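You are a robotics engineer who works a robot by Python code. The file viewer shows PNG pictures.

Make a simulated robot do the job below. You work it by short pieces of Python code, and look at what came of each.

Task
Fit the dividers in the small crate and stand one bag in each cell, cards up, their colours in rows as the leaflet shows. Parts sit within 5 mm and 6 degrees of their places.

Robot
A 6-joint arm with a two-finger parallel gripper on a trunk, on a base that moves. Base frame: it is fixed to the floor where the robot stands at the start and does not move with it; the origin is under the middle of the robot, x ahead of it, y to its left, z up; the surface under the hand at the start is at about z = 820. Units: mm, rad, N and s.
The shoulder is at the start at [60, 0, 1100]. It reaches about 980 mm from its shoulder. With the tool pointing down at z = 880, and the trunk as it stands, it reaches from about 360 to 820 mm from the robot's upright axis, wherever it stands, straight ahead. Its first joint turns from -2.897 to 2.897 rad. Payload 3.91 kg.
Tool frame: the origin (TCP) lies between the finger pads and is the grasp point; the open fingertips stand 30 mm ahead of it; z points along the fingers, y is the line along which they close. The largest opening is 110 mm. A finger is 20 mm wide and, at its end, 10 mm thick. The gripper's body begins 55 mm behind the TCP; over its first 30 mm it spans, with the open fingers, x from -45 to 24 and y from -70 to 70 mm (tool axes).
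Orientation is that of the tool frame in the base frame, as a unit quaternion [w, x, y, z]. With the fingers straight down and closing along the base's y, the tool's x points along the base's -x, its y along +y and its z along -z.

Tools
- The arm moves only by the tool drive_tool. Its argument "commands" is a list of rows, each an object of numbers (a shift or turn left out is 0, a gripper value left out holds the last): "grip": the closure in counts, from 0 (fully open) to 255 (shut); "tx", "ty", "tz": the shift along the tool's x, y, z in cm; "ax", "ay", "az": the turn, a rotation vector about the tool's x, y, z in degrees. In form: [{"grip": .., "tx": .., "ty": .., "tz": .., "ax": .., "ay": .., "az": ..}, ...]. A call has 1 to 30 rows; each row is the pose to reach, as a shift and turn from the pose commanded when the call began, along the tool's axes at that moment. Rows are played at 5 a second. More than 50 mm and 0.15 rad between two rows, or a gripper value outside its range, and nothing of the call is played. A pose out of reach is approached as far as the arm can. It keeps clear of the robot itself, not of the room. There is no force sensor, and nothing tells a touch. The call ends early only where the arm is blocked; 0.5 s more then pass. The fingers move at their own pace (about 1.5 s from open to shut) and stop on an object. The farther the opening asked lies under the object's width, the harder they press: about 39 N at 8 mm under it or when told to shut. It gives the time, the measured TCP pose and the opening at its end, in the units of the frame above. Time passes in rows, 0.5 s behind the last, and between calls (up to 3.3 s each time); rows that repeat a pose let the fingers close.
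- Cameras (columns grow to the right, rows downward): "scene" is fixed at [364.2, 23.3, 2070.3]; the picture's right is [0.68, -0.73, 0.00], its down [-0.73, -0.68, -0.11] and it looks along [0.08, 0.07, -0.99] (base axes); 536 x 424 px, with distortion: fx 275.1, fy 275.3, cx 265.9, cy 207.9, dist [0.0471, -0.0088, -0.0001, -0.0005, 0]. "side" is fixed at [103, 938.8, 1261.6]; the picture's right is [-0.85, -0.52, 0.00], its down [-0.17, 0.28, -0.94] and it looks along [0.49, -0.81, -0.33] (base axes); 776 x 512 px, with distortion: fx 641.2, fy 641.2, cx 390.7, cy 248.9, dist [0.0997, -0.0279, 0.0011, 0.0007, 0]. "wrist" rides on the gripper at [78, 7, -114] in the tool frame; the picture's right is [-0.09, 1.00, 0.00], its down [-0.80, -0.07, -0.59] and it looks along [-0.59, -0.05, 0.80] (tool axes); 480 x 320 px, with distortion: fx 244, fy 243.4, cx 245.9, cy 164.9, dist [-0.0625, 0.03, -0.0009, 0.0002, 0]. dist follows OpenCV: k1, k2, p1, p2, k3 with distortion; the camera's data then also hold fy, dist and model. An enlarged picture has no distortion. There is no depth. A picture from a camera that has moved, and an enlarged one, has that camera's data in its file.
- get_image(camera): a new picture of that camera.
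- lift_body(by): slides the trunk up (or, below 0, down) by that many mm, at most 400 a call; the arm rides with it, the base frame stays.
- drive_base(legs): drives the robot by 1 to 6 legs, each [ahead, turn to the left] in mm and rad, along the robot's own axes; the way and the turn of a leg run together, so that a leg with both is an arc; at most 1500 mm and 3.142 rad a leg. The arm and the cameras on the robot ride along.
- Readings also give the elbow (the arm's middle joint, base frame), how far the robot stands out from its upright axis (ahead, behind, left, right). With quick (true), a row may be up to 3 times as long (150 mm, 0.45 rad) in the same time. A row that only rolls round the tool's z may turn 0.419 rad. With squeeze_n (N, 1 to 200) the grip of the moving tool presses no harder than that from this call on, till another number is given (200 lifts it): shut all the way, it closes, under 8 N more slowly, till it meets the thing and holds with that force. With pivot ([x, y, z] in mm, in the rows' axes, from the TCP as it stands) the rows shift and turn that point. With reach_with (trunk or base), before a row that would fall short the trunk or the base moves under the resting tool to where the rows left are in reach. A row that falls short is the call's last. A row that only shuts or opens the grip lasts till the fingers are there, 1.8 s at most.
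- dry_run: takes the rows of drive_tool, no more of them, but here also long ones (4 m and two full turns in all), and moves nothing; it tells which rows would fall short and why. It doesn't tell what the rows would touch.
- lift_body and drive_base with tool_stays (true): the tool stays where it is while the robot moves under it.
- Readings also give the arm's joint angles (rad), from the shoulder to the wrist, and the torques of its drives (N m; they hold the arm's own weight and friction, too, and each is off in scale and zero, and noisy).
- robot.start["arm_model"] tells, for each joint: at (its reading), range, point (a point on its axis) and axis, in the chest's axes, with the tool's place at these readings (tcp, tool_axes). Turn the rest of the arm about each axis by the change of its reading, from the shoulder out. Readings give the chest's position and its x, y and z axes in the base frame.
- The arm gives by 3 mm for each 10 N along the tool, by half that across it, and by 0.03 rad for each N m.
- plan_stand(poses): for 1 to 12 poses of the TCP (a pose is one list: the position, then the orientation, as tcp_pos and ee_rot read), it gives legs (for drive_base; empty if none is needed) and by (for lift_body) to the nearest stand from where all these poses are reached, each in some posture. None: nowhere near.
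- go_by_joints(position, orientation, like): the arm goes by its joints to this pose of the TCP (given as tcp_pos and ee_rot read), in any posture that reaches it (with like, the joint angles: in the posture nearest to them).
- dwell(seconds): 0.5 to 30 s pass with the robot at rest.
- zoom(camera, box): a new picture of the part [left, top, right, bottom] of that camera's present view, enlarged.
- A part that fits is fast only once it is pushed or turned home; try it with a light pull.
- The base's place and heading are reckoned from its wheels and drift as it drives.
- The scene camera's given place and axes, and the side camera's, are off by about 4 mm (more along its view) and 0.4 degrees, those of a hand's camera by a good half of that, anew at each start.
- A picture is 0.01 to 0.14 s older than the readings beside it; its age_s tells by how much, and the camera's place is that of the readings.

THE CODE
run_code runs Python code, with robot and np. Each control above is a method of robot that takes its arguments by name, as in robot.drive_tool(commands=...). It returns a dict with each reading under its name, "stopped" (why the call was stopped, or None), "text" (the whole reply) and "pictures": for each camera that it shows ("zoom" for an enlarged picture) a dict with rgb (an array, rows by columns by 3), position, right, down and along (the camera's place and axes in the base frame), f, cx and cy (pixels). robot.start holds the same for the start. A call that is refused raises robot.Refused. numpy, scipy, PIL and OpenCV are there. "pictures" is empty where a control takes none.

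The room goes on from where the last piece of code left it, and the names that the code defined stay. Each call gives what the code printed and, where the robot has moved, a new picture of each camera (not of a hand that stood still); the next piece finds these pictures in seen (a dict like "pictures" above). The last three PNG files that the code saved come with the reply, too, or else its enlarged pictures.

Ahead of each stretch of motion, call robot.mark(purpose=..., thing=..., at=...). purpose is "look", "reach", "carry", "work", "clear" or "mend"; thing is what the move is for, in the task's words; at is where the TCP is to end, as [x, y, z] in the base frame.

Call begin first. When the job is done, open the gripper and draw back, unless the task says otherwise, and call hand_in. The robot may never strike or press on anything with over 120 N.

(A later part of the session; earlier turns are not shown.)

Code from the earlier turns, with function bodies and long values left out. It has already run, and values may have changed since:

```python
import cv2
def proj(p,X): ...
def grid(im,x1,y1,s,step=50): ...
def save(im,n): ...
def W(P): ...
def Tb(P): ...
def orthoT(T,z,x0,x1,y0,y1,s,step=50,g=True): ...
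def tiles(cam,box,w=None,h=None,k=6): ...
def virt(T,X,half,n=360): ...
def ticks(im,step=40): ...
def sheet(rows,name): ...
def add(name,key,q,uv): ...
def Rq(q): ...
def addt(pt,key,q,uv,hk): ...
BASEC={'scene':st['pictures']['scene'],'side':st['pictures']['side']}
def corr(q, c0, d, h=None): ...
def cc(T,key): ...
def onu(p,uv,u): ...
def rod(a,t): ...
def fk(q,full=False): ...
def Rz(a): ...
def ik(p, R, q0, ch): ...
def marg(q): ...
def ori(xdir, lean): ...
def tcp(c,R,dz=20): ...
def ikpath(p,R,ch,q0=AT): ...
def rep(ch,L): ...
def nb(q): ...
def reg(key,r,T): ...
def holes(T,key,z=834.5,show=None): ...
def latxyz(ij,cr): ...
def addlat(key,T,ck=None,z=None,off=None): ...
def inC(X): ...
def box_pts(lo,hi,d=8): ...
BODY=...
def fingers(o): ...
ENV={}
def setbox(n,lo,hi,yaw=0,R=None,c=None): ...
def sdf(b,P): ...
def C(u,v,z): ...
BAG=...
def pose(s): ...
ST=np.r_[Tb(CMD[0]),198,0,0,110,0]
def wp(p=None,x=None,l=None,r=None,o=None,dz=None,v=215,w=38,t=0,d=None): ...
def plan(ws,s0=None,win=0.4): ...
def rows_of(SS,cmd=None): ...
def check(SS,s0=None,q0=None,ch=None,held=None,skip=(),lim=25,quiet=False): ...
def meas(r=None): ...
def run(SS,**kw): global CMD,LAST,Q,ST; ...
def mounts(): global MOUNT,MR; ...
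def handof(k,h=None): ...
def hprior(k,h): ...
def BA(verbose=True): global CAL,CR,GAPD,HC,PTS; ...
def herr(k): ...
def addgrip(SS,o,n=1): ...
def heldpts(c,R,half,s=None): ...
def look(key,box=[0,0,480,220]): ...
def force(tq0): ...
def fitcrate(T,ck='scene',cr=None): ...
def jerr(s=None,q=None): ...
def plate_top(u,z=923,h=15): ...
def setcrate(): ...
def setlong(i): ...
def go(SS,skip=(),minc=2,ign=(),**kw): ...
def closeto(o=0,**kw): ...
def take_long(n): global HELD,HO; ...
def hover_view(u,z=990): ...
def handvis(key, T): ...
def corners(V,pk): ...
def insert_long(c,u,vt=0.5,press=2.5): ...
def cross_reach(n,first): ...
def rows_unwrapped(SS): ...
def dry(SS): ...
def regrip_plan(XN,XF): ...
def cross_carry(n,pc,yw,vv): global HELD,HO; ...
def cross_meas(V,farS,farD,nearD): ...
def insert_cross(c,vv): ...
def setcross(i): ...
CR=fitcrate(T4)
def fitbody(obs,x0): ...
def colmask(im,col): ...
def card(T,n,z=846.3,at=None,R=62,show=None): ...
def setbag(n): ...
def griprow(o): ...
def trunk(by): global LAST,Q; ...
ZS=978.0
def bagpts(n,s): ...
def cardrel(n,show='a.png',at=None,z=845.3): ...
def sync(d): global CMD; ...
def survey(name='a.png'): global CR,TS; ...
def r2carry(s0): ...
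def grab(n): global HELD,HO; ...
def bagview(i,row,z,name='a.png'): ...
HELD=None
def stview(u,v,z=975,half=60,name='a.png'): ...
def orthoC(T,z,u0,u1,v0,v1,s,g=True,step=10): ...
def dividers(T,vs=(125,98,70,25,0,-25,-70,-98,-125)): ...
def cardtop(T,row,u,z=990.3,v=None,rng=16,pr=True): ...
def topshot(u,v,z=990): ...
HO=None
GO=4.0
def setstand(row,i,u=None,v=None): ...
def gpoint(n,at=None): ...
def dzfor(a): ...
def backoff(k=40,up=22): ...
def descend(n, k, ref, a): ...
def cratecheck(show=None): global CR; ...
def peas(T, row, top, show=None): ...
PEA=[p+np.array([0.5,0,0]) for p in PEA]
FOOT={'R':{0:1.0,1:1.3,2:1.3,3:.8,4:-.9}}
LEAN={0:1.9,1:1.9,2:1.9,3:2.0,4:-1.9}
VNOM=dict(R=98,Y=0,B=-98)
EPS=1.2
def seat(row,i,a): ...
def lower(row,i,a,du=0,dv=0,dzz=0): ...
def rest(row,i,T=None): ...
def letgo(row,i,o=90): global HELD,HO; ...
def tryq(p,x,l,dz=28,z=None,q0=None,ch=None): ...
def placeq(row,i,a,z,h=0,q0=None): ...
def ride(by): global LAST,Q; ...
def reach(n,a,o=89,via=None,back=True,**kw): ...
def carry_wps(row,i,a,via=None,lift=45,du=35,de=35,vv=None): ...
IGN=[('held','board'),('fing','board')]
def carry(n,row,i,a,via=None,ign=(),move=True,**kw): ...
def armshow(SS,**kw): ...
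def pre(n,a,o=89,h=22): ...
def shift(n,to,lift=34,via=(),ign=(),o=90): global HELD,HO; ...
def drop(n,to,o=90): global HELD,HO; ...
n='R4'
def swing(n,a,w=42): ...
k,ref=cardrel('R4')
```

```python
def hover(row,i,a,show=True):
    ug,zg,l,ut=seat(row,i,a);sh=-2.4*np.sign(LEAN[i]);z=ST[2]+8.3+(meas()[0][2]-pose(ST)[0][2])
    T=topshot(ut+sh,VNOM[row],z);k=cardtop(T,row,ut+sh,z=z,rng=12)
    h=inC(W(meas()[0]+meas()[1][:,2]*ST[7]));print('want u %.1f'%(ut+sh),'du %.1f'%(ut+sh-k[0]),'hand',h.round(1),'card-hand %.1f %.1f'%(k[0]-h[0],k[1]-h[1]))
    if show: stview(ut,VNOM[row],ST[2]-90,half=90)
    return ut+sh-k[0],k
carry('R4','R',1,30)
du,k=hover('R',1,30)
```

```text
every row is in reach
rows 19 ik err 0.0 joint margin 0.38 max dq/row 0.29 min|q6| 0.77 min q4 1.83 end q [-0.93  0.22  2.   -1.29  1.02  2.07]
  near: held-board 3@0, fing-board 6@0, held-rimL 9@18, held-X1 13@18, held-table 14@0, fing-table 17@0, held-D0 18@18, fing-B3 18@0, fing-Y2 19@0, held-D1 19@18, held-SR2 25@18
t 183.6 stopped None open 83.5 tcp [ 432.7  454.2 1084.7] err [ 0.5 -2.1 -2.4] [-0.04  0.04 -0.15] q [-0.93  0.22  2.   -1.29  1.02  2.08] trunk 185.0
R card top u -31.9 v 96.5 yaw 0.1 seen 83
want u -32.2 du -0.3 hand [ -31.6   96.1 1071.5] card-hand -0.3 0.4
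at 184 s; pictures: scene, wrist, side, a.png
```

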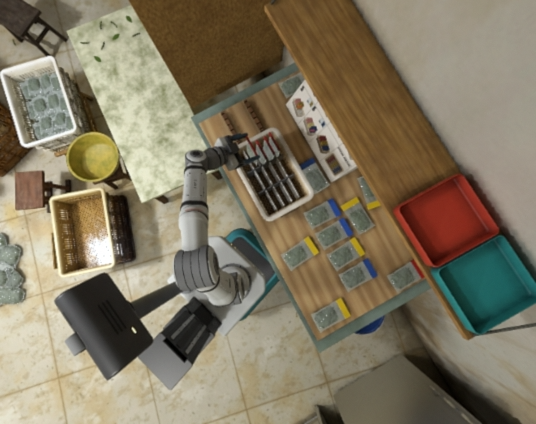

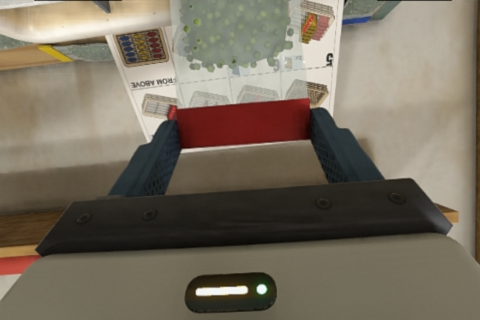

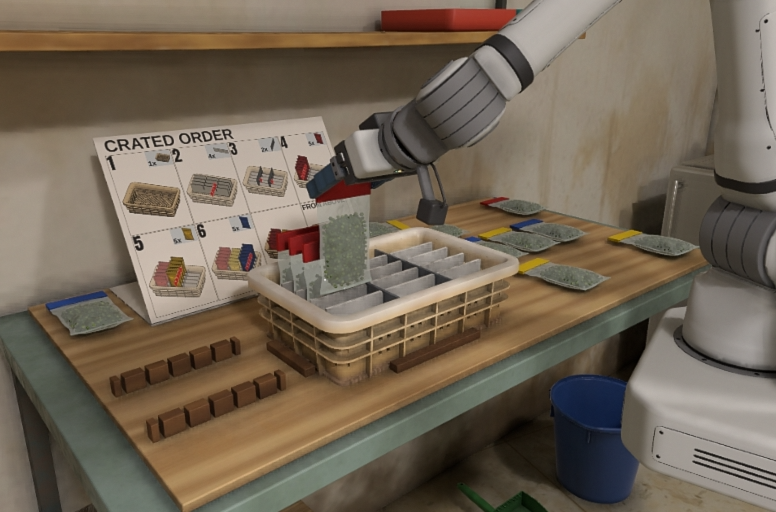

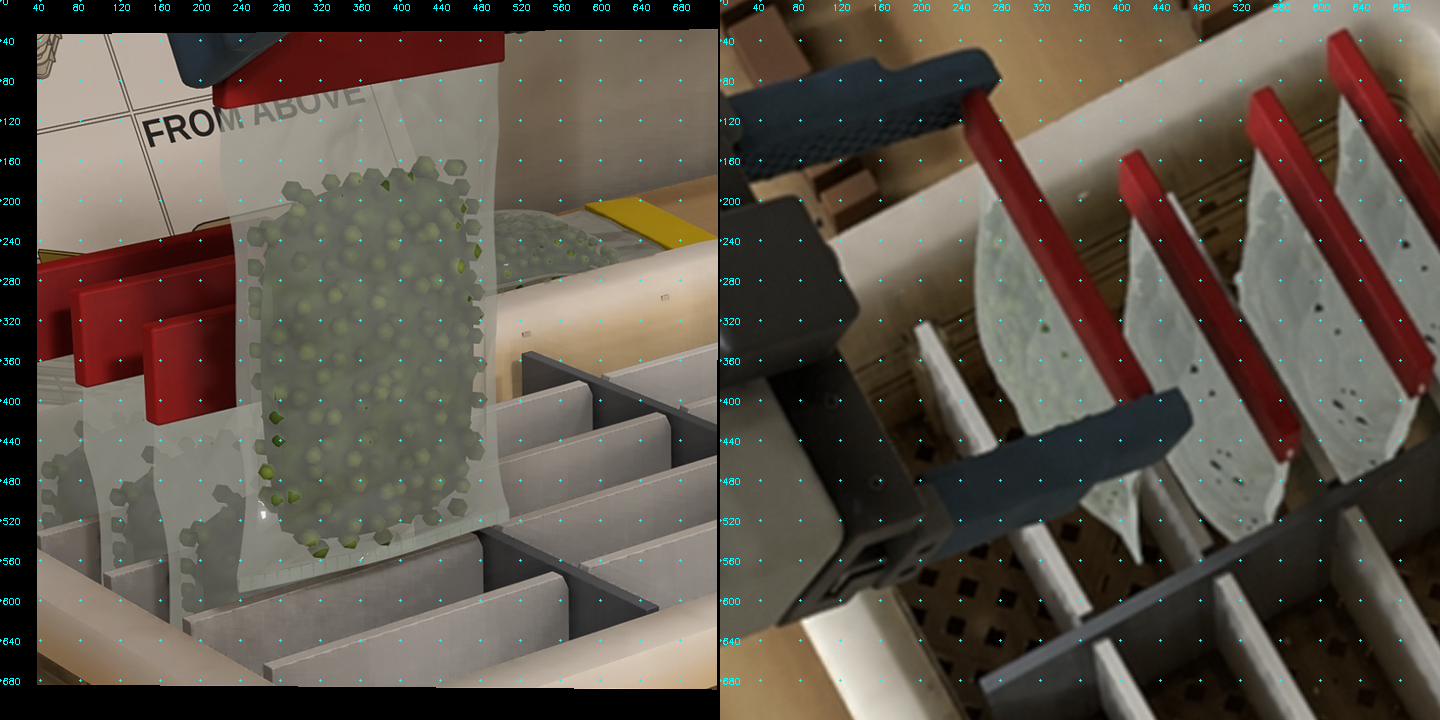

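```python
k=lower('R',1,30,du=0.2)
print(peas(topshot(-30,98),'R',k[:2]))
```

```text
rows 9 ik err 0.0 joint margin 0.48 max dq/row 0.06 min|q6| 0.97 min q4 2.00 end q [-0.93  0.37  2.09 -1.45  0.97  2.35]
  near: held-D1 -1@8, held-D0 3@2, held-X1 5@8, held-rimL 8@0, held-board 10@8, held-table 21@8, held-SR2 21@8, fing-SR2 24@8
t 185.5 stopped None open 83.5 tcp [433.7 456.4 994.3] err [-1.1  0.7 -0.5] [-0.08 -0.32 -0.2 ] q [-0.93  0.37  2.08 -1.45  0.98  2.35] trunk 185.0
force [3.6 3.4 3.9] want top u -29.8
R card top u -30.9 v 98.2 yaw 0.2 seen 83
{'peas': [[-32.5, 99.0, -37.8, -37.5], [-32.5, 99.2, -37.0, -24.0]], 'lean': np.float64(1.9), 'mid_u': np.float64(-33.3), 'foot_u': np.float64(-35.7), 'roll': np.float64(-1.0), 'mid_v': np.float64(99.5)}
at 186 s; pictures: scene, wrist, side, 933_zoom.png, 934_zoom.png
```

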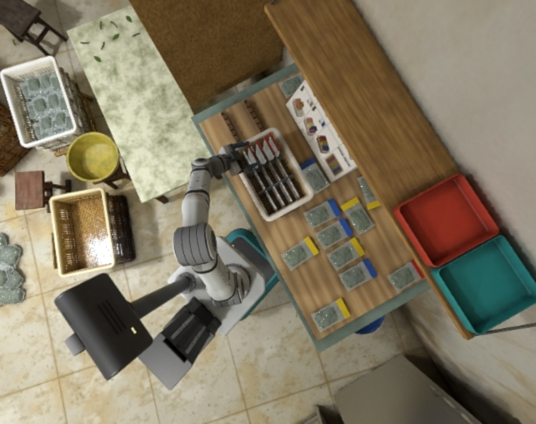

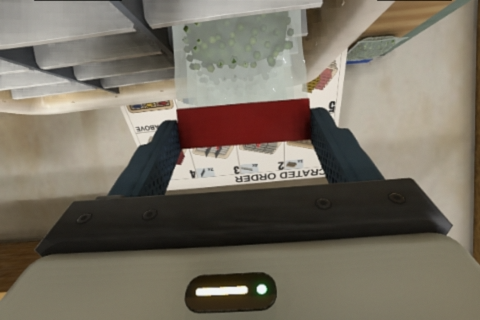

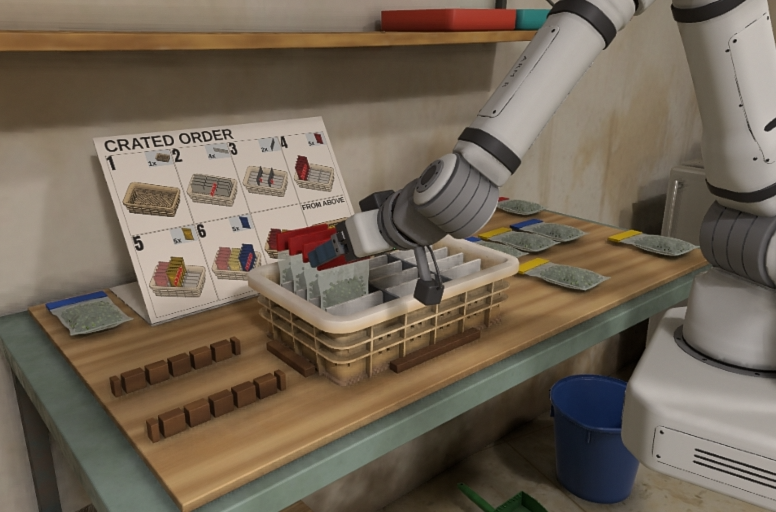

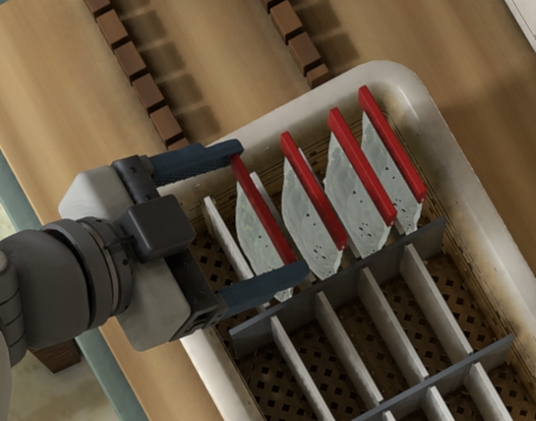

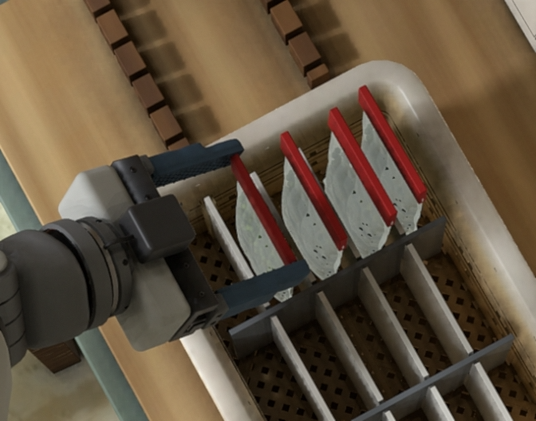

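```python
robot.mark(purpose='clear',thing='red bag',at=W(pose(ST)[0]).tolist())
kk=letgo('R',1,93);del BAG['R4']
assert abs(kk[0]+36-5.5)<2.5
survey(name='b.png');print()
via=[wp(p=C(-10,-225,1012),l=26,r=0,w=60,v=280),wp(p=[620,-110,915],l=22,w=60,v=280)]
SS=plan([backoff()]+via+pre('R5',-20,o=92));qs,b,e=check(SS)
assert min(v[0] for k_,v in b.items() if k_[1]!='SR1')>8
k,ref=reach('R5',-20,o=92,via=via)
```

```text
t 186.4 stopped None open 92.5 tcp [435.6 455.7 993.8] err [ 0.8  0.  -1. ] [ 0.02  0.05 -0.25] q [-0.92  0.37  2.09 -1.45  0.97  2.35] trunk 185.0
R 1 top +6.2 +1.2 yaw 0.4 seen 85 | lean 2.2 mid +3.4 +2.7 foot +0.7 pea [-34.0, -21.3]
crate [485.9  357.59] yaw -0.72 n 49 rms 0.09
R5 [-4.6 -0.1] 0.0 w 84.7 h 15.6 | Y1 [ 0.  -0.1] 0.0 w 84.5 h 24.8 | Y2 [0.1 0.1] 0.2 w 84.8 h 25.0 | Y3 [0.1 0.3] 0.1 w 84.6 h 24.9 | Y4 [0.1 0.1] 0.1 w 85.4 h 25.5 | Y5 [-11.9   0.9] -3.6 w 56.4 h 25.7 | B1 [-0.1  0.1] 0.1 w 83.0 h 26.0 | B2 [0.1 0.1] 0.0 w 83.2 h 25.9 | B3 [0.1 0. ] -0.1 w 83.5 h 25.4 | B4 [ 6.8 -0.1] 1.7 w 71.1 h 24.3 | 
rows 23 ik err 0.0 joint margin 0.15 max dq/row 0.42 min|q6| 0.39 min q4 0.79 end q [ 0.79  1.08  0.79  0.19  0.96 -0.56]
  near: fing-SR1 3@0, fing-R5c 12@22, fing-board 25@22
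every row is in reach
rows 23 ik err 0.0 joint margin 0.15 max dq/row 0.42 min|q6| 0.39 min q4 0.79 end q [ 0.79  1.08  0.79  0.19  0.96 -0.56]
  near: fing-SR1 3@0, fing-R5c 12@22, fing-board 25@22
t 191.4 stopped None open 92.5 tcp [ 837.7 -302.1  886.7] err [ 1.3 -1.3 -1.7] [-0.06  0.03 -0.05] q [ 0.79  1.09  0.79  0.19  0.96 -0.56] trunk 185.0
R5 {'c': array([ 841. , -300.4]), 'a': np.float64(0.1), 'h': np.float64(26.2), 'w': np.float64(83.5), 'fill': np.float64(1.0)} hand ref [ 845.8 -302.1  862.6] cmd [ 844.9 -300.9  865. ] card-hand [-4.8  1.7] hand yaw -0.3
at 191 s; pictures: scene, wrist, side, b.png, a.png
```

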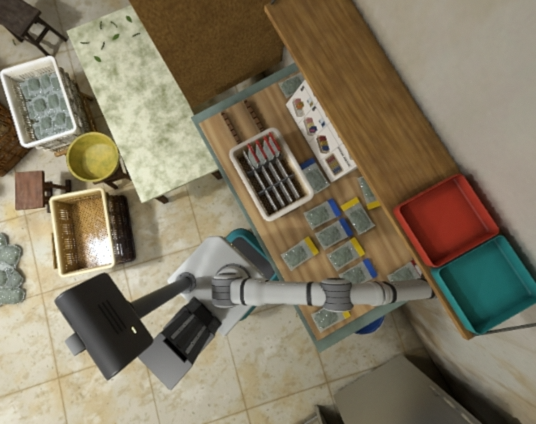

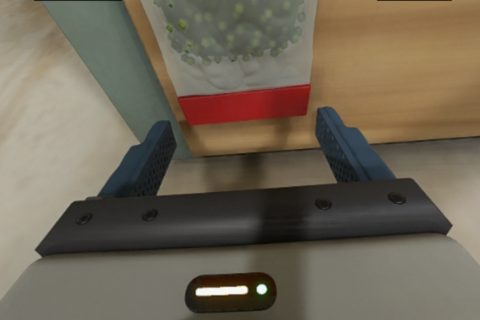

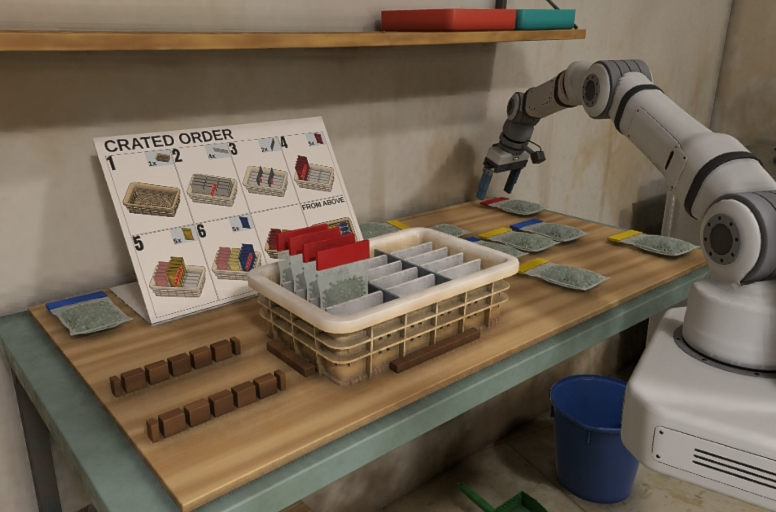

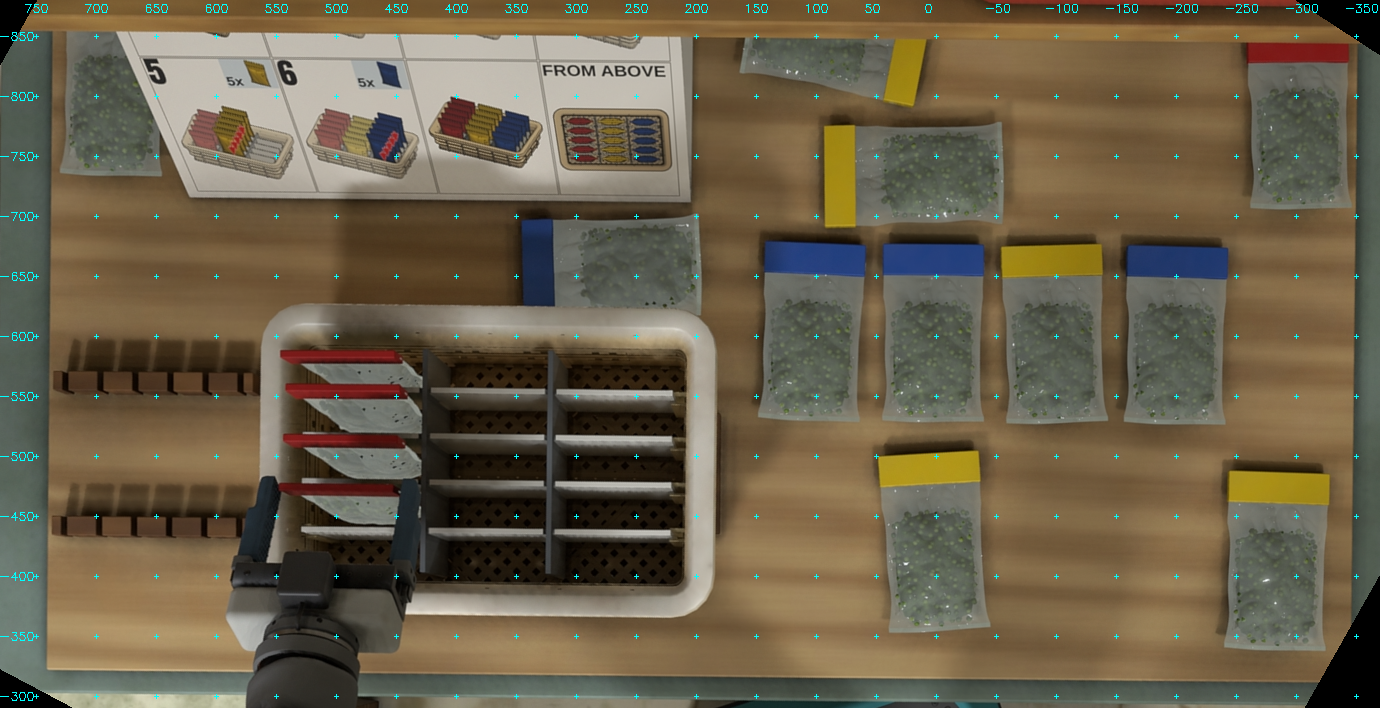

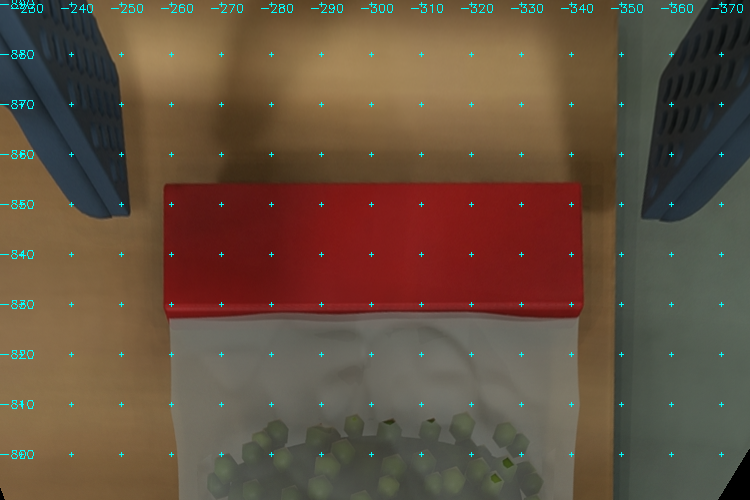

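```python
def descend(n,k,ref,a,zc=None):
    u0,v0,an0=BAG[n];dc=k['c']-np.array([u0,v0])
    assert np.abs(dc).max()<3 and abs(k['a']-an0)<1.5,('bag moved',dc)
    G=gpoint(n);e=np.array([-np.sin(np.radians(an0)),np.cos(np.radians(an0))]);lat=(k['c']-ref[:2])@e
    assert abs(lat)<2.6,lat
    lat=0 if abs(lat)<0.8 else lat*0.5;G[:2]+=e*(lat+(ST[:2]-G[:2])@e);G[2]+=0.8 if zc is None else zc
    SS=plan([wp(p=G,v=60)]);r=go(SS,minc=0.3)
    assert meas()[0][2]-pose(ST)[0][2]<2.3,'finger landed on something'
n='R5'
descend(n,k,ref,-20,zc=1.2);grab(n)
shift(n,(490,-142,0.),lift=38)
k,ref=drop(n,(490,-142,0.),o=94)
```

```text
rows 4 ik err 0.0 joint margin 0.76 max dq/row 0.01 min|q6| 0.92 min q4 0.80 end q [ 0.79  1.1   0.81  0.2   0.92 -0.57]
  near: fing-R5c 3@3, fing-board 4@3, fing-table 15@3
t 192.7 stopped None open 92.5 tcp [ 835.9 -300.2  865.2] err [-0.5 -0.1 -2.4] [-0.14 -0.09 -0.17] q [ 0.79  1.1   0.82  0.2   0.92 -0.56] trunk 185.0
t 193.8 stopped None open 83.7 tcp [ 835.9 -300.7  865.5] err [-0.4 -0.7 -2.1] [-0.04  0.04 -0.16] q [ 0.79  1.1   0.81  0.19  0.93 -0.56] trunk 185.0
every row is in reach
rows 14 ik err 0.0 joint margin 0.18 max dq/row 0.25 min|q6| 0.24 min q4 0.81 end q [ 0.85  0.29  2.38  0.83  0.24 -1.32]
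  near: held-board -1@13, fing-board 3@13, held-table 10@13, held-B3 12@8, held-Y2 12@8, fing-table 14@13, fing-Y2 16@9, fing-B3 16@9, held-B3c 24@5
t 197.0 stopped None open 83.7 tcp [ 484.6 -144.4  863.8] err [-0.8 -2.4 -2.8] [-0.03  0.06  0.24] q [ 0.86  0.3   2.38  0.83  0.24 -1.33] trunk 185.0
t 197.8 stopped None open 93.5 tcp [ 483.8 -144.6  864.1] err [-1.7 -2.6 -2.5] [0.06 0.19 0.25] q [ 0.86  0.3   2.38  0.83  0.24 -1.34] trunk 185.0
R5 {'c': array([ 487.5, -144.4]), 'a': np.float64(0.4), 'h': np.float64(26.4), 'w': np.float64(83.7), 'fill': np.float64(0.99)} hand ref [ 492.1 -144.6  840.5] cmd [ 494.  -142.   843.2] card-hand [-4.6  0.2] hand yaw 0.2
at 198 s; pictures: scene, wrist, side, a.png
```

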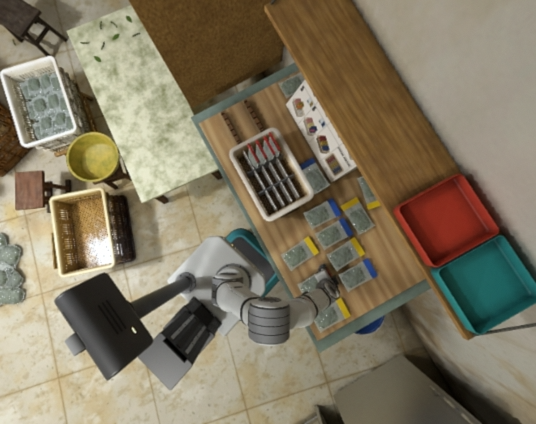

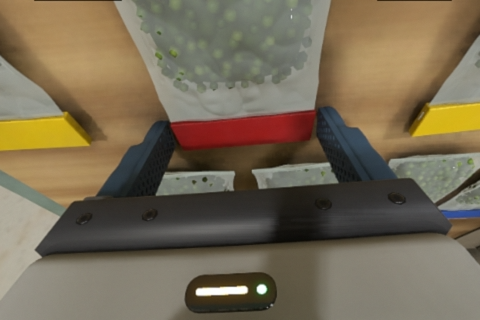

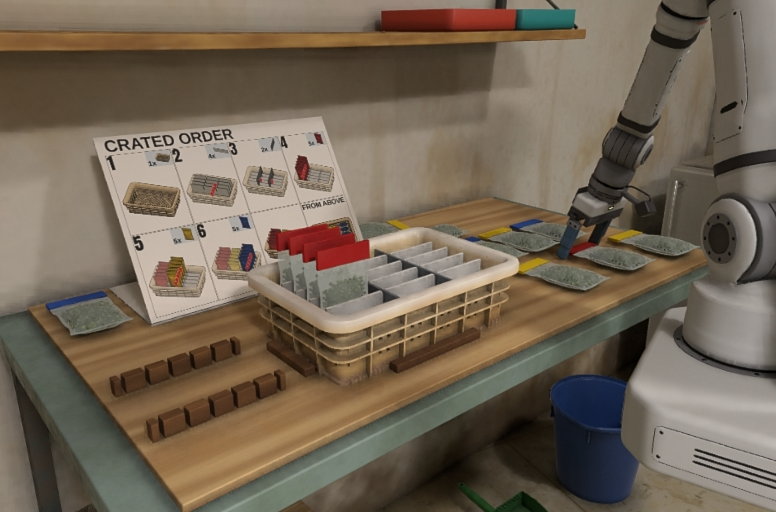

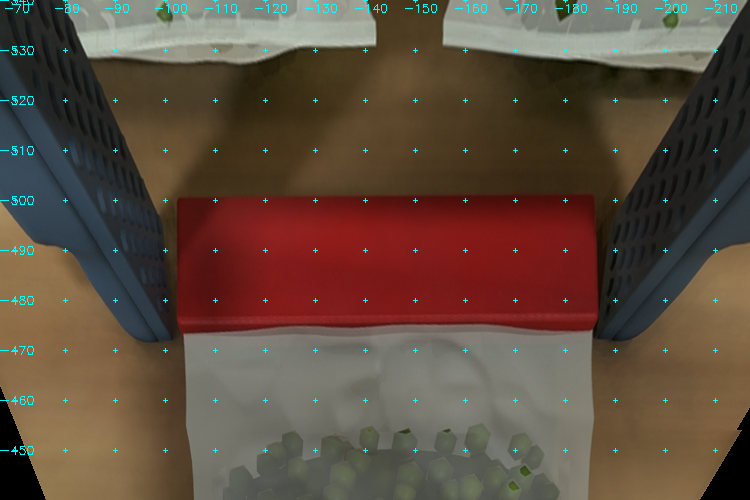

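```python
print(FOOT)
def swing(n,a,w=42,zc=1.0):
    G=gpoint(n);l0=ST[4]
    SS=plan([wp(p=G+[0,0,3.5],l=l0-12*np.sign(l0+a),w=28),wp(p=G+[0,0,3],l=-a+8*np.sign(l0+a),x=180+BAG[n][2],dz=dzfor(a),w=w),wp(p=G+[0,0,zc],l=-a,w=w*.7)])
    assert dry(SS);go(SS,minc=1.5)
    assert meas()[0][2]-pose(ST)[0][2]<2.3
BAG['R5']=(488.3,-143.5,0.5);setbag('R5')
swing('R5',30)
k,ref=cardrel('R5',show=None)
assert np.abs(k['c']-BAG['R5'][:2]).max()<2.5 and abs(k['c'][1]-ref[1])<2.5
grab('R5')
carry('R5','R',0,30)
du,k=hover('R',0,30)
```

```text
{'R': {0: 1.0, 1: 1.3, 2: 1.3, 3: 0.8, 4: -0.9}, 'Y': {0: 1.0, 1: 1.3, 2: 1.3, 3: 0.8, 4: -0.9}, 'B': {0: 1.0, 1: 1.3, 2: 1.3, 3: 0.8, 4: -0.9}}
every row is in reach
rows 10 ik err 0.0 joint margin 0.19 max dq/row 0.27 min|q6| 0.25 min q4 1.84 end q [ 0.66  0.61  1.84 -0.19  1.19 -0.24]
  near: fing-board 3@0, fing-R5c 4@0, fing-table 14@0, fing-B3 17@9, fing-Y2 19@9
t 200.2 stopped None open 93.5 tcp [ 505.4 -143.6  864.5] err [-0.  -0.3 -2.3] [-0.15 -0.01  0.04] q [ 0.66  0.62  1.84 -0.19  1.19 -0.24] trunk 185.0
R5 {'c': array([ 488.8, -145. ]), 'a': np.float64(0.8), 'h': np.float64(25.6), 'w': np.float64(83.7), 'fill': np.float64(1.01)} hand ref [ 492.3 -143.7  842.1] cmd [ 492.3 -143.5  844. ] card-hand [-3.5 -1.3] hand yaw 0.5
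t 201.2 stopped None open 83.8 tcp [ 505.  -143.4  864.6] err [-0.4 -0.  -2.2] [-0.15 -0.01  0.04] q [ 0.66  0.61  1.84 -0.19  1.19 -0.24] trunk 185.0
every row is in reach
rows 19 ik err 0.0 joint margin 0.32 max dq/row 0.30 min|q6| 0.81 min q4 1.83 end q [-1.01  0.2   2.03 -1.26  1.08  2.1 ]
  near: held-board 3@0, fing-board 7@0, held-rimL 9@18, held-X1 13@18, held-table 14@0, fing-table 18@0, held-D0 19@18, fing-B3 20@0, held-rimN 21@18, fing-Y2 21@0, held-SR1 24@18
t 205.5 stopped None open 83.8 tcp [ 395.1  455.1 1084.8] err [-0.8 -1.6 -2.3] [ 0.12 -0.04  0.07] q [-1.01  0.2   2.03 -1.26  1.08  2.11] trunk 185.0
R card top u -69.4 v 96.1 yaw 0.1 seen 81
want u -68.5 du 0.9 hand [ -69.2   96.7 1071.6] card-hand -0.1 -0.6
at 205 s; pictures: scene, wrist, side, a.png
```

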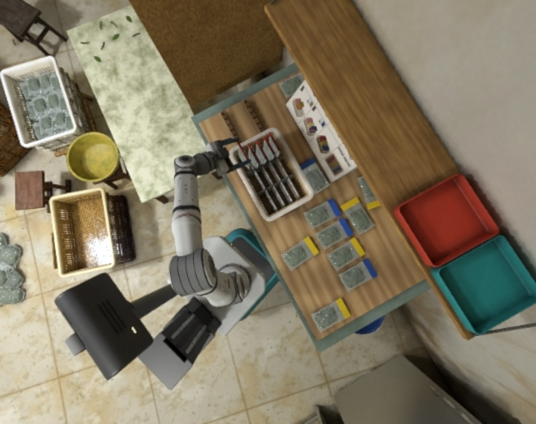

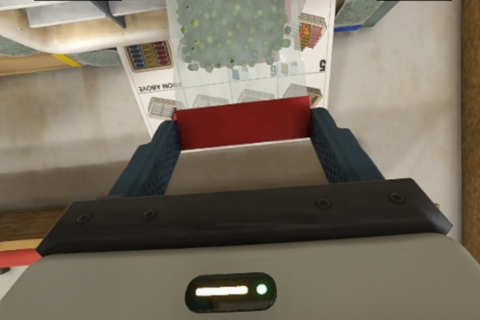

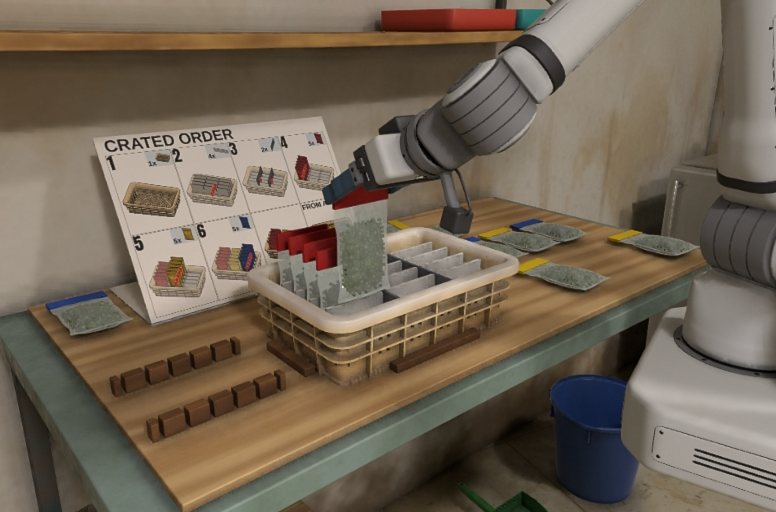

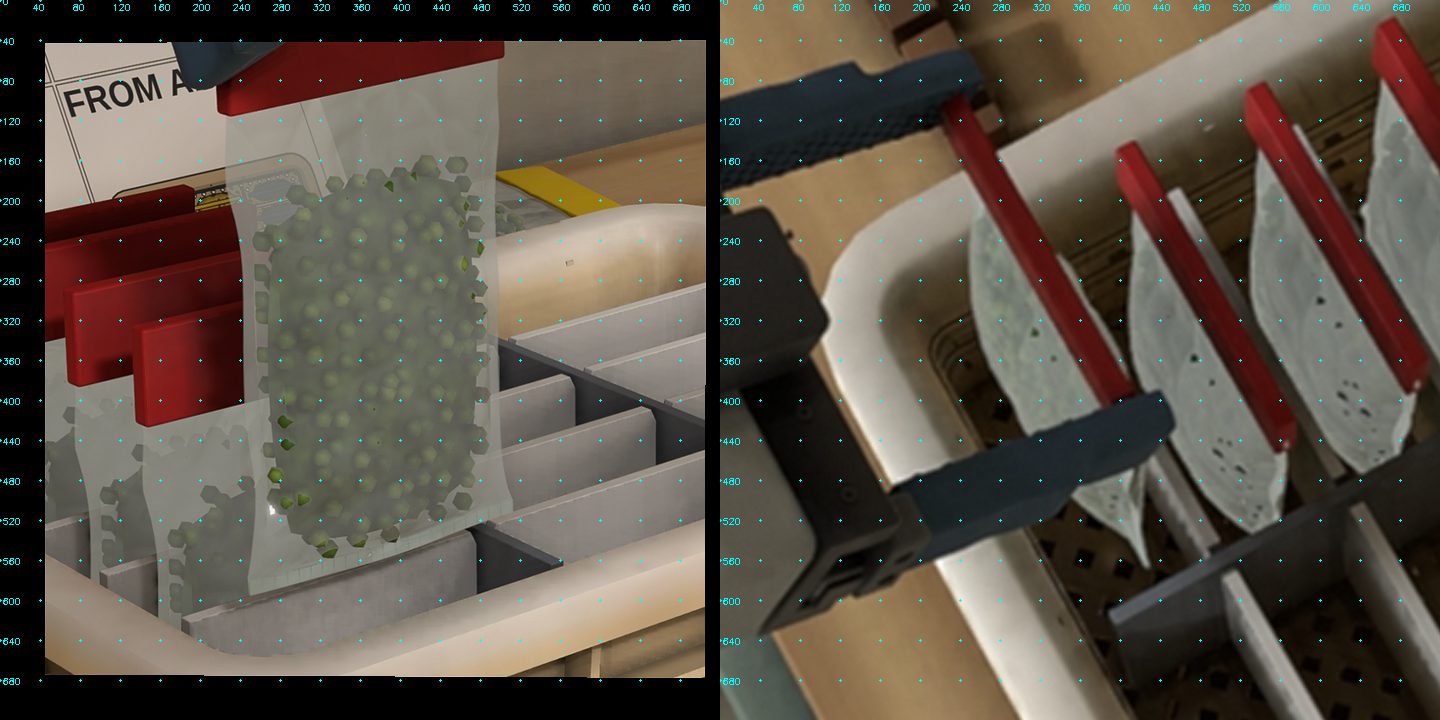

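```python
def peas(T,row,top,show=None,dz=0):
    out=[]
    for loc in PEA:
        z=978+loc[2]+dz;s=8;im=orthoC(T,z,top[0]+loc[0]-9,top[0]+loc[0]+9,top[1]+loc[1]-4,top[1]+loc[1]+5,s,g=False).astype(float)[...,2]
        g=cv2.GaussianBlur(im,(0,0),5)-cv2.GaussianBlur(im,(0,0),14);g[:12]=g[-12:]=0;g[:,:8]=g[:,-8:]=0
        r_,c_=np.unravel_index(np.argmin(g),g.shape);out.append((top[0]+9-r_/s,top[1]+5-c_/s,loc[2],g.min()))
    out=np.array(out);u,v,h=out[:,:3].mean(0);tau=(top[0]-u)/(12.5-h);rho=(top[1]-v)/(12.5-h)
    return dict(peas=out.round(1).tolist(),lean=round(np.degrees(tau),1),mid_u=round(top[0]-tau*73.5,1),foot_u=round(top[0]-tau*147.5,1),roll=round(np.degrees(rho),1),mid_v=round(top[1]-rho*73.5,1))
zz=inC(W(meas()[0]+meas()[1][:,2]*ST[7]))[2]
print(peas(topshot(-68,98,zz),'R',k[:2],dz=zz-981.9))
# side view, drawn on the plane of the bag
```

```text
{'peas': [[-71.0, 97.8, -37.8, -34.6], [-65.9, 97.8, -37.0, -19.2]], 'lean': np.float64(-1.1), 'mid_u': np.float64(-68.0), 'foot_u': np.float64(-66.6), 'roll': np.float64(-2.0), 'mid_v': np.float64(98.7)}
at 205 s; pictures: 990_zoom.png
```

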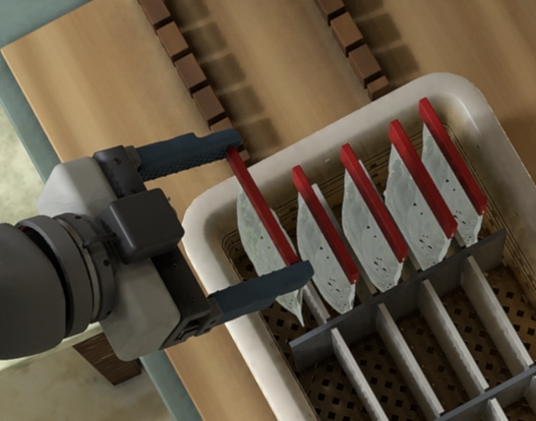

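```python
def elev(T,u,v0,v1,z0,z1,s=5,tau=0,zr=843,step=10):
    vv,zz=np.meshgrid(v1-np.arange(int((v1-v0)*s))/s,z1-np.arange(int((z1-z0)*s))/s);uu=u+(zz-zr)*np.tan(np.radians(tau))
    P=np.c_[uu.ravel(),vv.ravel(),0*uu.ravel()]@Rz(CR[3]).T+[CR[0],CR[1],0];P[:,2]=zz.ravel();P=W(P)
    out=np.zeros(vv.shape+(3,),np.float32);Wt=np.zeros(vv.shape,np.float32)
    for p in T:
        h,w=p['rgb'].shape[:2];uv=proj(p,P).reshape(vv.shape+(2,)).astype(np.float32)
        wt=np.clip(np.minimum(np.minimum(uv[...,0],w-1-uv[...,0]),np.minimum(uv[...,1],h-1-uv[...,1])),0,30)
        out+=cv2.remap(p['rgb'],uv[...,0],uv[...,1],cv2.INTER_CUBIC)*wt[...,None];Wt+=wt
    im=(out/np.maximum(Wt,1e-6)[...,None]).clip(0,255).astype(np.uint8)
    return grid(im,z1,v1,s,step)
def sidetiles(u,v,z,h=75):
    ps=proj(cc([BASEC['side']],'side')[0],W(C(u,v,z)))[0];return cc(tiles('side',[ps[0]-62,ps[1]-h,ps[0]+62,ps[1]+h]),'side')
S_=sidetiles(-70,98,1005)
save(elev(S_,-69.4,35,160,915,1095,5,tau=1.9,zr=1080),'a.png')
```

```text
at 205 s; pictures: a.png
```

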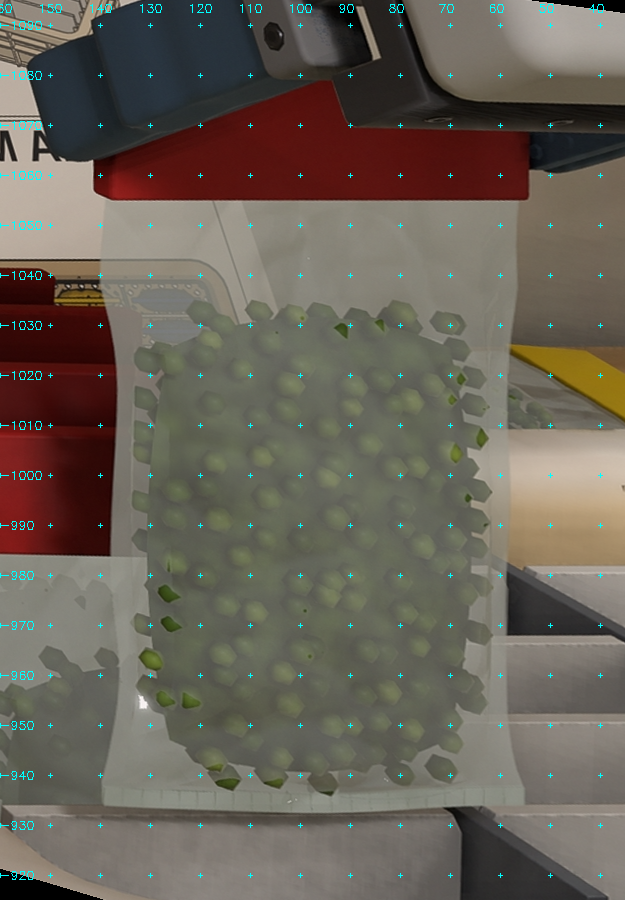

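```python
k=lower('R',0,30,du=0.9,dv=1.8)
print(peas(topshot(-66,98),'R',k[:2]))
save(elev(sidetiles(-70,98,950),k[0],35,160,900,1010,5,tau=1.9,zr=990),'a.png')
```

```text
rows 9 ik err 0.0 joint margin 0.45 max dq/row 0.05 min|q6| 1.02 min q4 2.03 end q [-1.    0.35  2.11 -1.4   1.02  2.37]
  near: held-D0 -2@7, held-X1 7@8, held-rimL 7@4, held-board 10@8, held-rimN 10@2, held-SR1 20@8, held-table 21@8, fing-SR1 24@7
t 207.4 stopped None open 83.8 tcp [399.3 457.5 994.7] err [ 0.1 -0.4 -0.1] [ 0.07 -0.15  0.17] q [-1.    0.35  2.11 -1.4   1.02  2.37] trunk 185.0
force [4.8 3.1 3.3] want top u -66.1
R card top u -66.4 v 96.6 yaw 0.2 seen 80
{'peas': [[-68.1, 98.8, -37.8, -31.4], [-68.0, 99.1, -37.0, -21.2]], 'lean': np.float64(1.9), 'mid_u': np.float64(-68.8), 'foot_u': np.float64(-71.3), 'roll': np.float64(-2.7), 'mid_v': np.float64(100.1)}
at 207 s; pictures: scene, wrist, side, a.png
```

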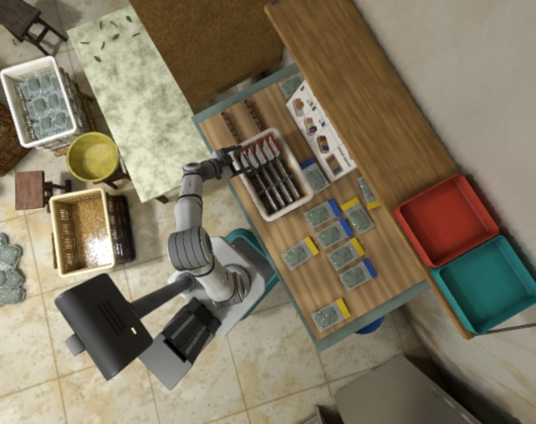

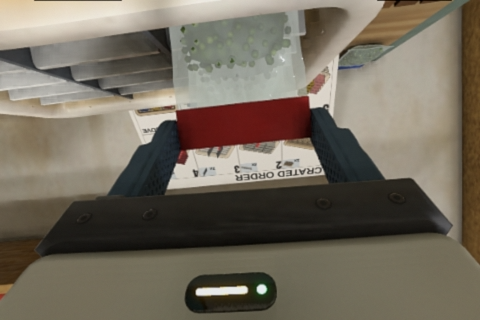

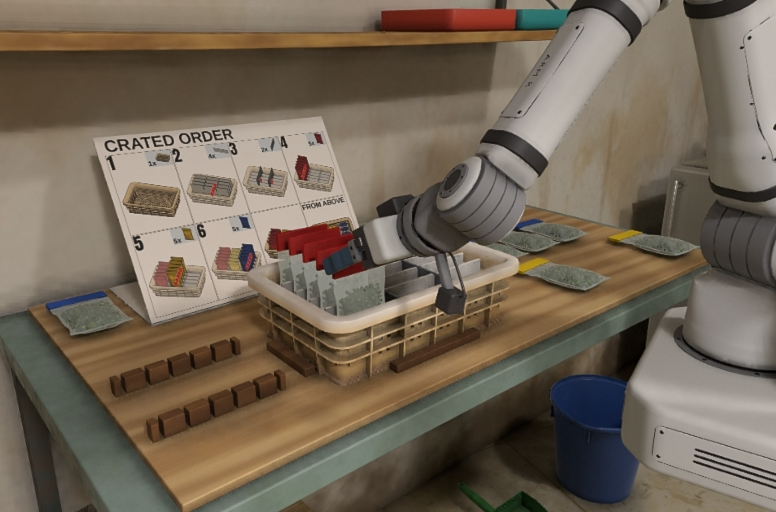

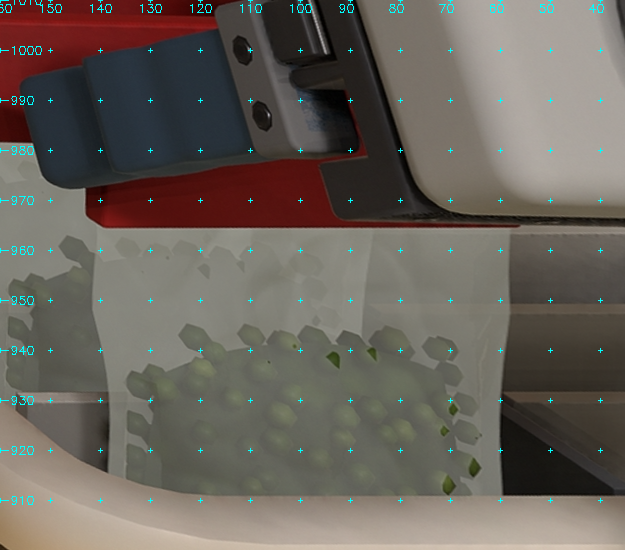

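```python
robot.mark(purpose='clear',thing='red bag',at=W(pose(ST)[0]).tolist())
kk=letgo('R',0,94);del BAG['R5']
for i in (1,2,3,4): rest('R',i)
survey(name='b.png');print()
```

```text
t 208.2 stopped None open 93.6 tcp [401.8 456.1 992.3] err [ 2.6 -1.8 -2.5] [ 0.14 -0.19  0.06] q [-1.    0.35  2.12 -1.41  1.01  2.38] trunk 185.0
R 0 top +6.0 -1.8 yaw 0.0 seen 84 | lean 2.0 mid +3.4 -0.3 foot +0.8 pea [-32.9, -21.4]
R 1 top +6.4 +0.3 yaw 0.3 seen 85 | lean 2.4 mid +3.2 +1.8 foot +0.1 pea [-43.7, -24.7]
R 2 top +6.6 -2.2 yaw 0.7 seen 84 | lean 2.6 mid +3.3 -0.7 foot -0.0 pea [-42.2, -29.1]
R 3 top +7.5 -3.4 yaw 0.0 seen 85 | lean 2.9 mid +3.9 -1.9 foot +0.2 pea [-43.8, -26.9]
R 4 top -3.8 +0.5 yaw 0.6 seen 85 | lean -1.1 mid -2.4 +2.0 foot -1.0 pea [-37.6, -25.7]
crate [485.86 357.58] yaw -0.7 n 47 rms 0.09
Y1 [ 0.1 -0.1] -0.1 w 84.5 h 24.9 | Y2 [0.1 0.1] 0.1 w 84.8 h 25.0 | Y3 [0.1 0.3] 0.1 w 84.6 h 24.9 | Y4 [0.1 0.1] 0.3 w 85.4 h 25.5 | Y5 [-11.9   0.9] -3.6 w 56.4 h 25.7 | B1 [-0.1  0.1] 0.1 w 83.0 h 26.0 | B2 [0.1 0.1] 0.0 w 83.2 h 25.9 | B3 [0.1 0.1] -0.1 w 83.6 h 25.3 | B4 [ 6.8 -0.1] 1.7 w 71.1 h 24.4 | 
at 208 s; pictures: scene, wrist, side, b.png
```

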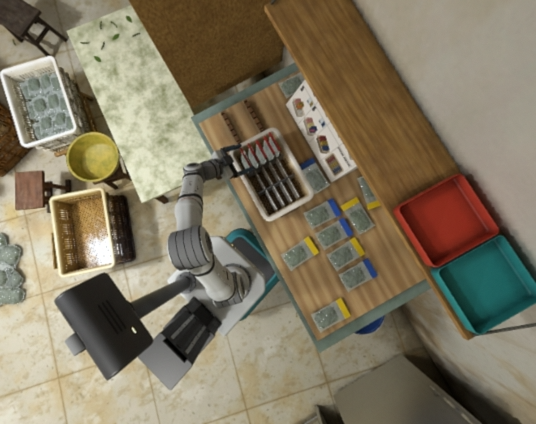

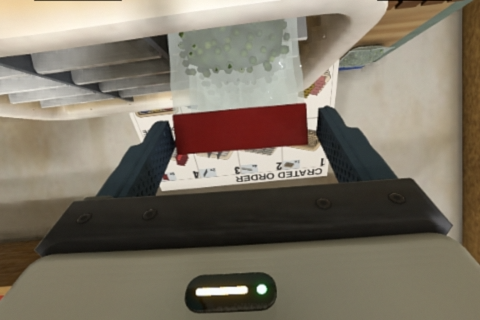

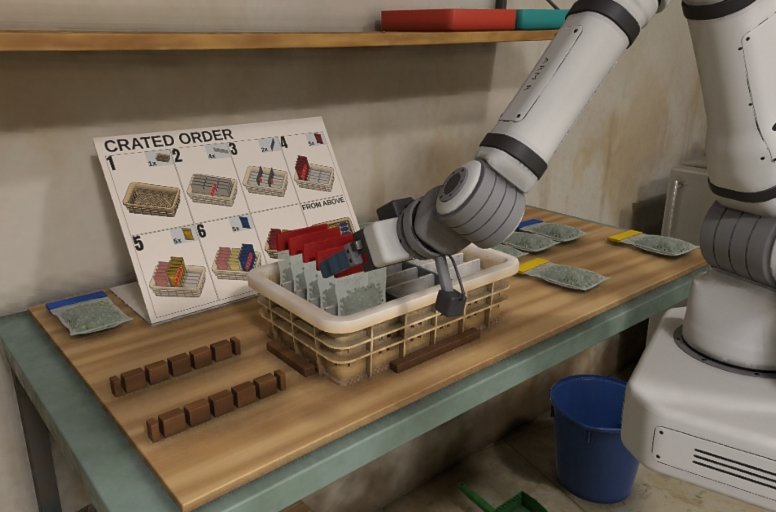

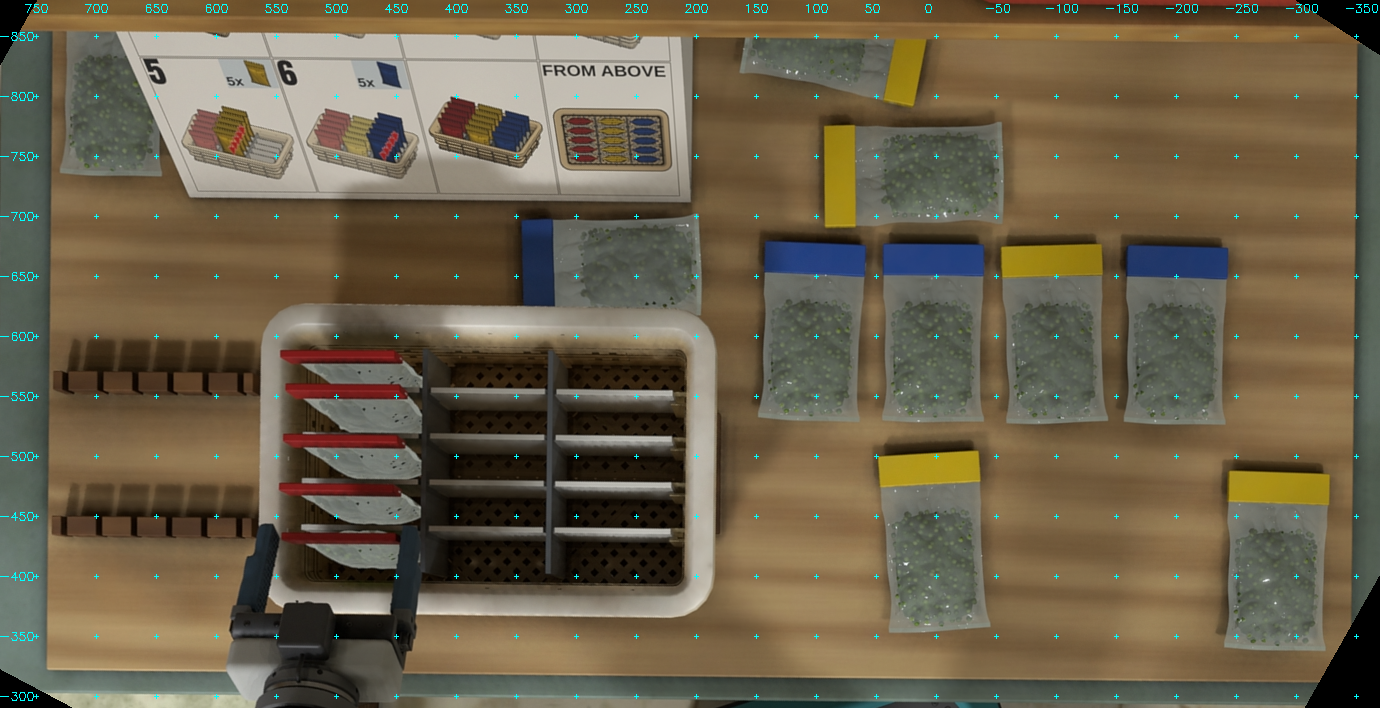

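```python
def seat(row,i,a):
    tau=LEAN[i];ub=-72+36*i+FOOT[row][i];t=np.radians(tau);L=135+GO
    return ub+L*np.sin(t),843+L*np.cos(t),91.75-a-tau,ub+147.5*np.sin(t)
def hover(row,i,a,show=True):
    ug,zg,l,ut=seat(row,i,a);sh=-2.4*np.sign(LEAN[i]);h=inC(W(meas()[0]+meas()[1][:,2]*ST[7]));z=h[2]+12.3-GO
    T=topshot(ut+sh,VNOM[row],z);k=cardtop(T,row,ut+sh,z=z,rng=12)
    print('want u %.1f'%(ut+sh),'du %.1f'%(ut+sh-k[0]),'hand',h.round(1),'card-hand %.1f %.1f'%(k[0]-h[0],k[1]-h[1]))
    if show:
        a_=elev(sidetiles(ut,VNOM[row],1005),k[0],VNOM[row]-62,VNOM[row]+62,915,1095,4,tau=LEAN[i],zr=z)
        qa,qb=stview(ut,VNOM[row],ST[2]-70,half=90,name=None);save(np.hstack([np.asarray(a_)[:720],qb['rgb']]),'a.png')
    return ut+sh-k[0],k
for i in range(5): setstand('R',i,*[(-66,96.2),(-29.6,98.3),(6.6,95.8),(43.5,94.6),(68.2,98.5)][i])
print(ZS,ENV['SR3'])
def clr(row,i,a,go_,vc,o,sag=0):
    global GO
    g0=GO;GO=go_;ug,zg,l,ut=seat(row,i,a);GO=g0
    lr=np.radians(l);s=np.array([*C(ug,vc,zg+sag),179.3+EPS/np.tan(lr),l,EPS/np.sin(lr),o,dzfor(a)]);p,R=pose(s)
    F=np.vstack([box_pts((-10,0,3),(10,10,30),1.5),box_pts((-10,0,-45),(10,15,3),1.5),box_pts((-14,0,-55),(14,20,-45),3)])+[0,o/2,0];F=np.vstack([F,F*[1,-1,1]])@R.T+p
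    return {n:round(sdf(b,np.vstack([F,BODY@R.T+p])).min(),1) for n,b in ENV.items() if n[0]=='S' and n[1]!=row and sdf(b,np.vstack([F,BODY@R.T+p])).min()<9}
for i,a,g in [(4,40,4),(4,45,4),(4,45,6),(4,48,7),(3,40,4),(3,42,5),(2,40,4),(2,40,6),(1,32,4),(1,32,7),(1,36,6),(0,30,4)]:
    print(i,a,g,clr('Y',i,a,g,-2,83.6,-1.5),clr('Y',i,a,g,-2,88.5,-2.5))
```

```text
978.0 (array([530.58, 451.66, 953.  ]), array([ 3.5, 41.8, 37.5]), array([[ 1.  ,  0.01,  0.  ],
       [-0.01,  1.  ,  0.  ],
       [ 0.  ,  0.  ,  1.  ]]))
4 40 4 {'SR4': np.float64(6.8), 'SR3': np.float64(-1.2)} {'SR4': np.float64(4.3), 'SR3': np.float64(-1.5)}
4 45 4 {'SR4': np.float64(6.8), 'SR3': np.float64(0.4)} {'SR4': np.float64(4.4), 'SR3': np.float64(-0.6)}
4 45 6 {'SR4': np.float64(6.8), 'SR3': np.float64(2.4)} {'SR4': np.float64(4.4), 'SR3': np.float64(0.7)}
4 48 7 {'SR4': np.float64(6.8), 'SR3': np.float64(3.1)} {'SR4': np.float64(4.4), 'SR3': np.float64(0.7)}
3 40 4 {'SR3': np.float64(2.9), 'SR2': np.float64(3.6)} {'SR3': np.float64(0.5), 'SR2': np.float64(2.8)}
3 42 5 {'SR3': np.float64(2.9), 'SR2': np.float64(5.4)} {'SR3': np.float64(0.5), 'SR2': np.float64(4.6)}
2 40 4 {'SR2': np.float64(4.1), 'SR1': np.float64(4.3)} {'SR2': np.float64(1.6), 'SR1': np.float64(3.1)}
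2 40 6 {'SR2': np.float64(4.1), 'SR1': np.float64(5.8)} {'SR2': np.float64(1.6), 'SR1': np.float64(4.7)}
1 32 4 {'SR1': np.float64(6.5), 'SR0': np.float64(-0.0)} {'SR1': np.float64(4.0), 'SR0': np.float64(-0.5)}
1 32 7 {'SR1': np.float64(6.5), 'SR0': np.float64(2.4)} {'SR1': np.float64(4.0), 'SR0': np.float64(1.5)}
1 36 6 {'SR1': np.float64(6.5), 'SR0': np.float64(3.6)} {'SR1': np.float64(4.1), 'SR0': np.float64(2.9)}
0 30 4 {'SR0': np.float64(4.4)} {'SR0': np.float64(1.9)}
at 208 s; pictures: none, as the robot has not moved
```

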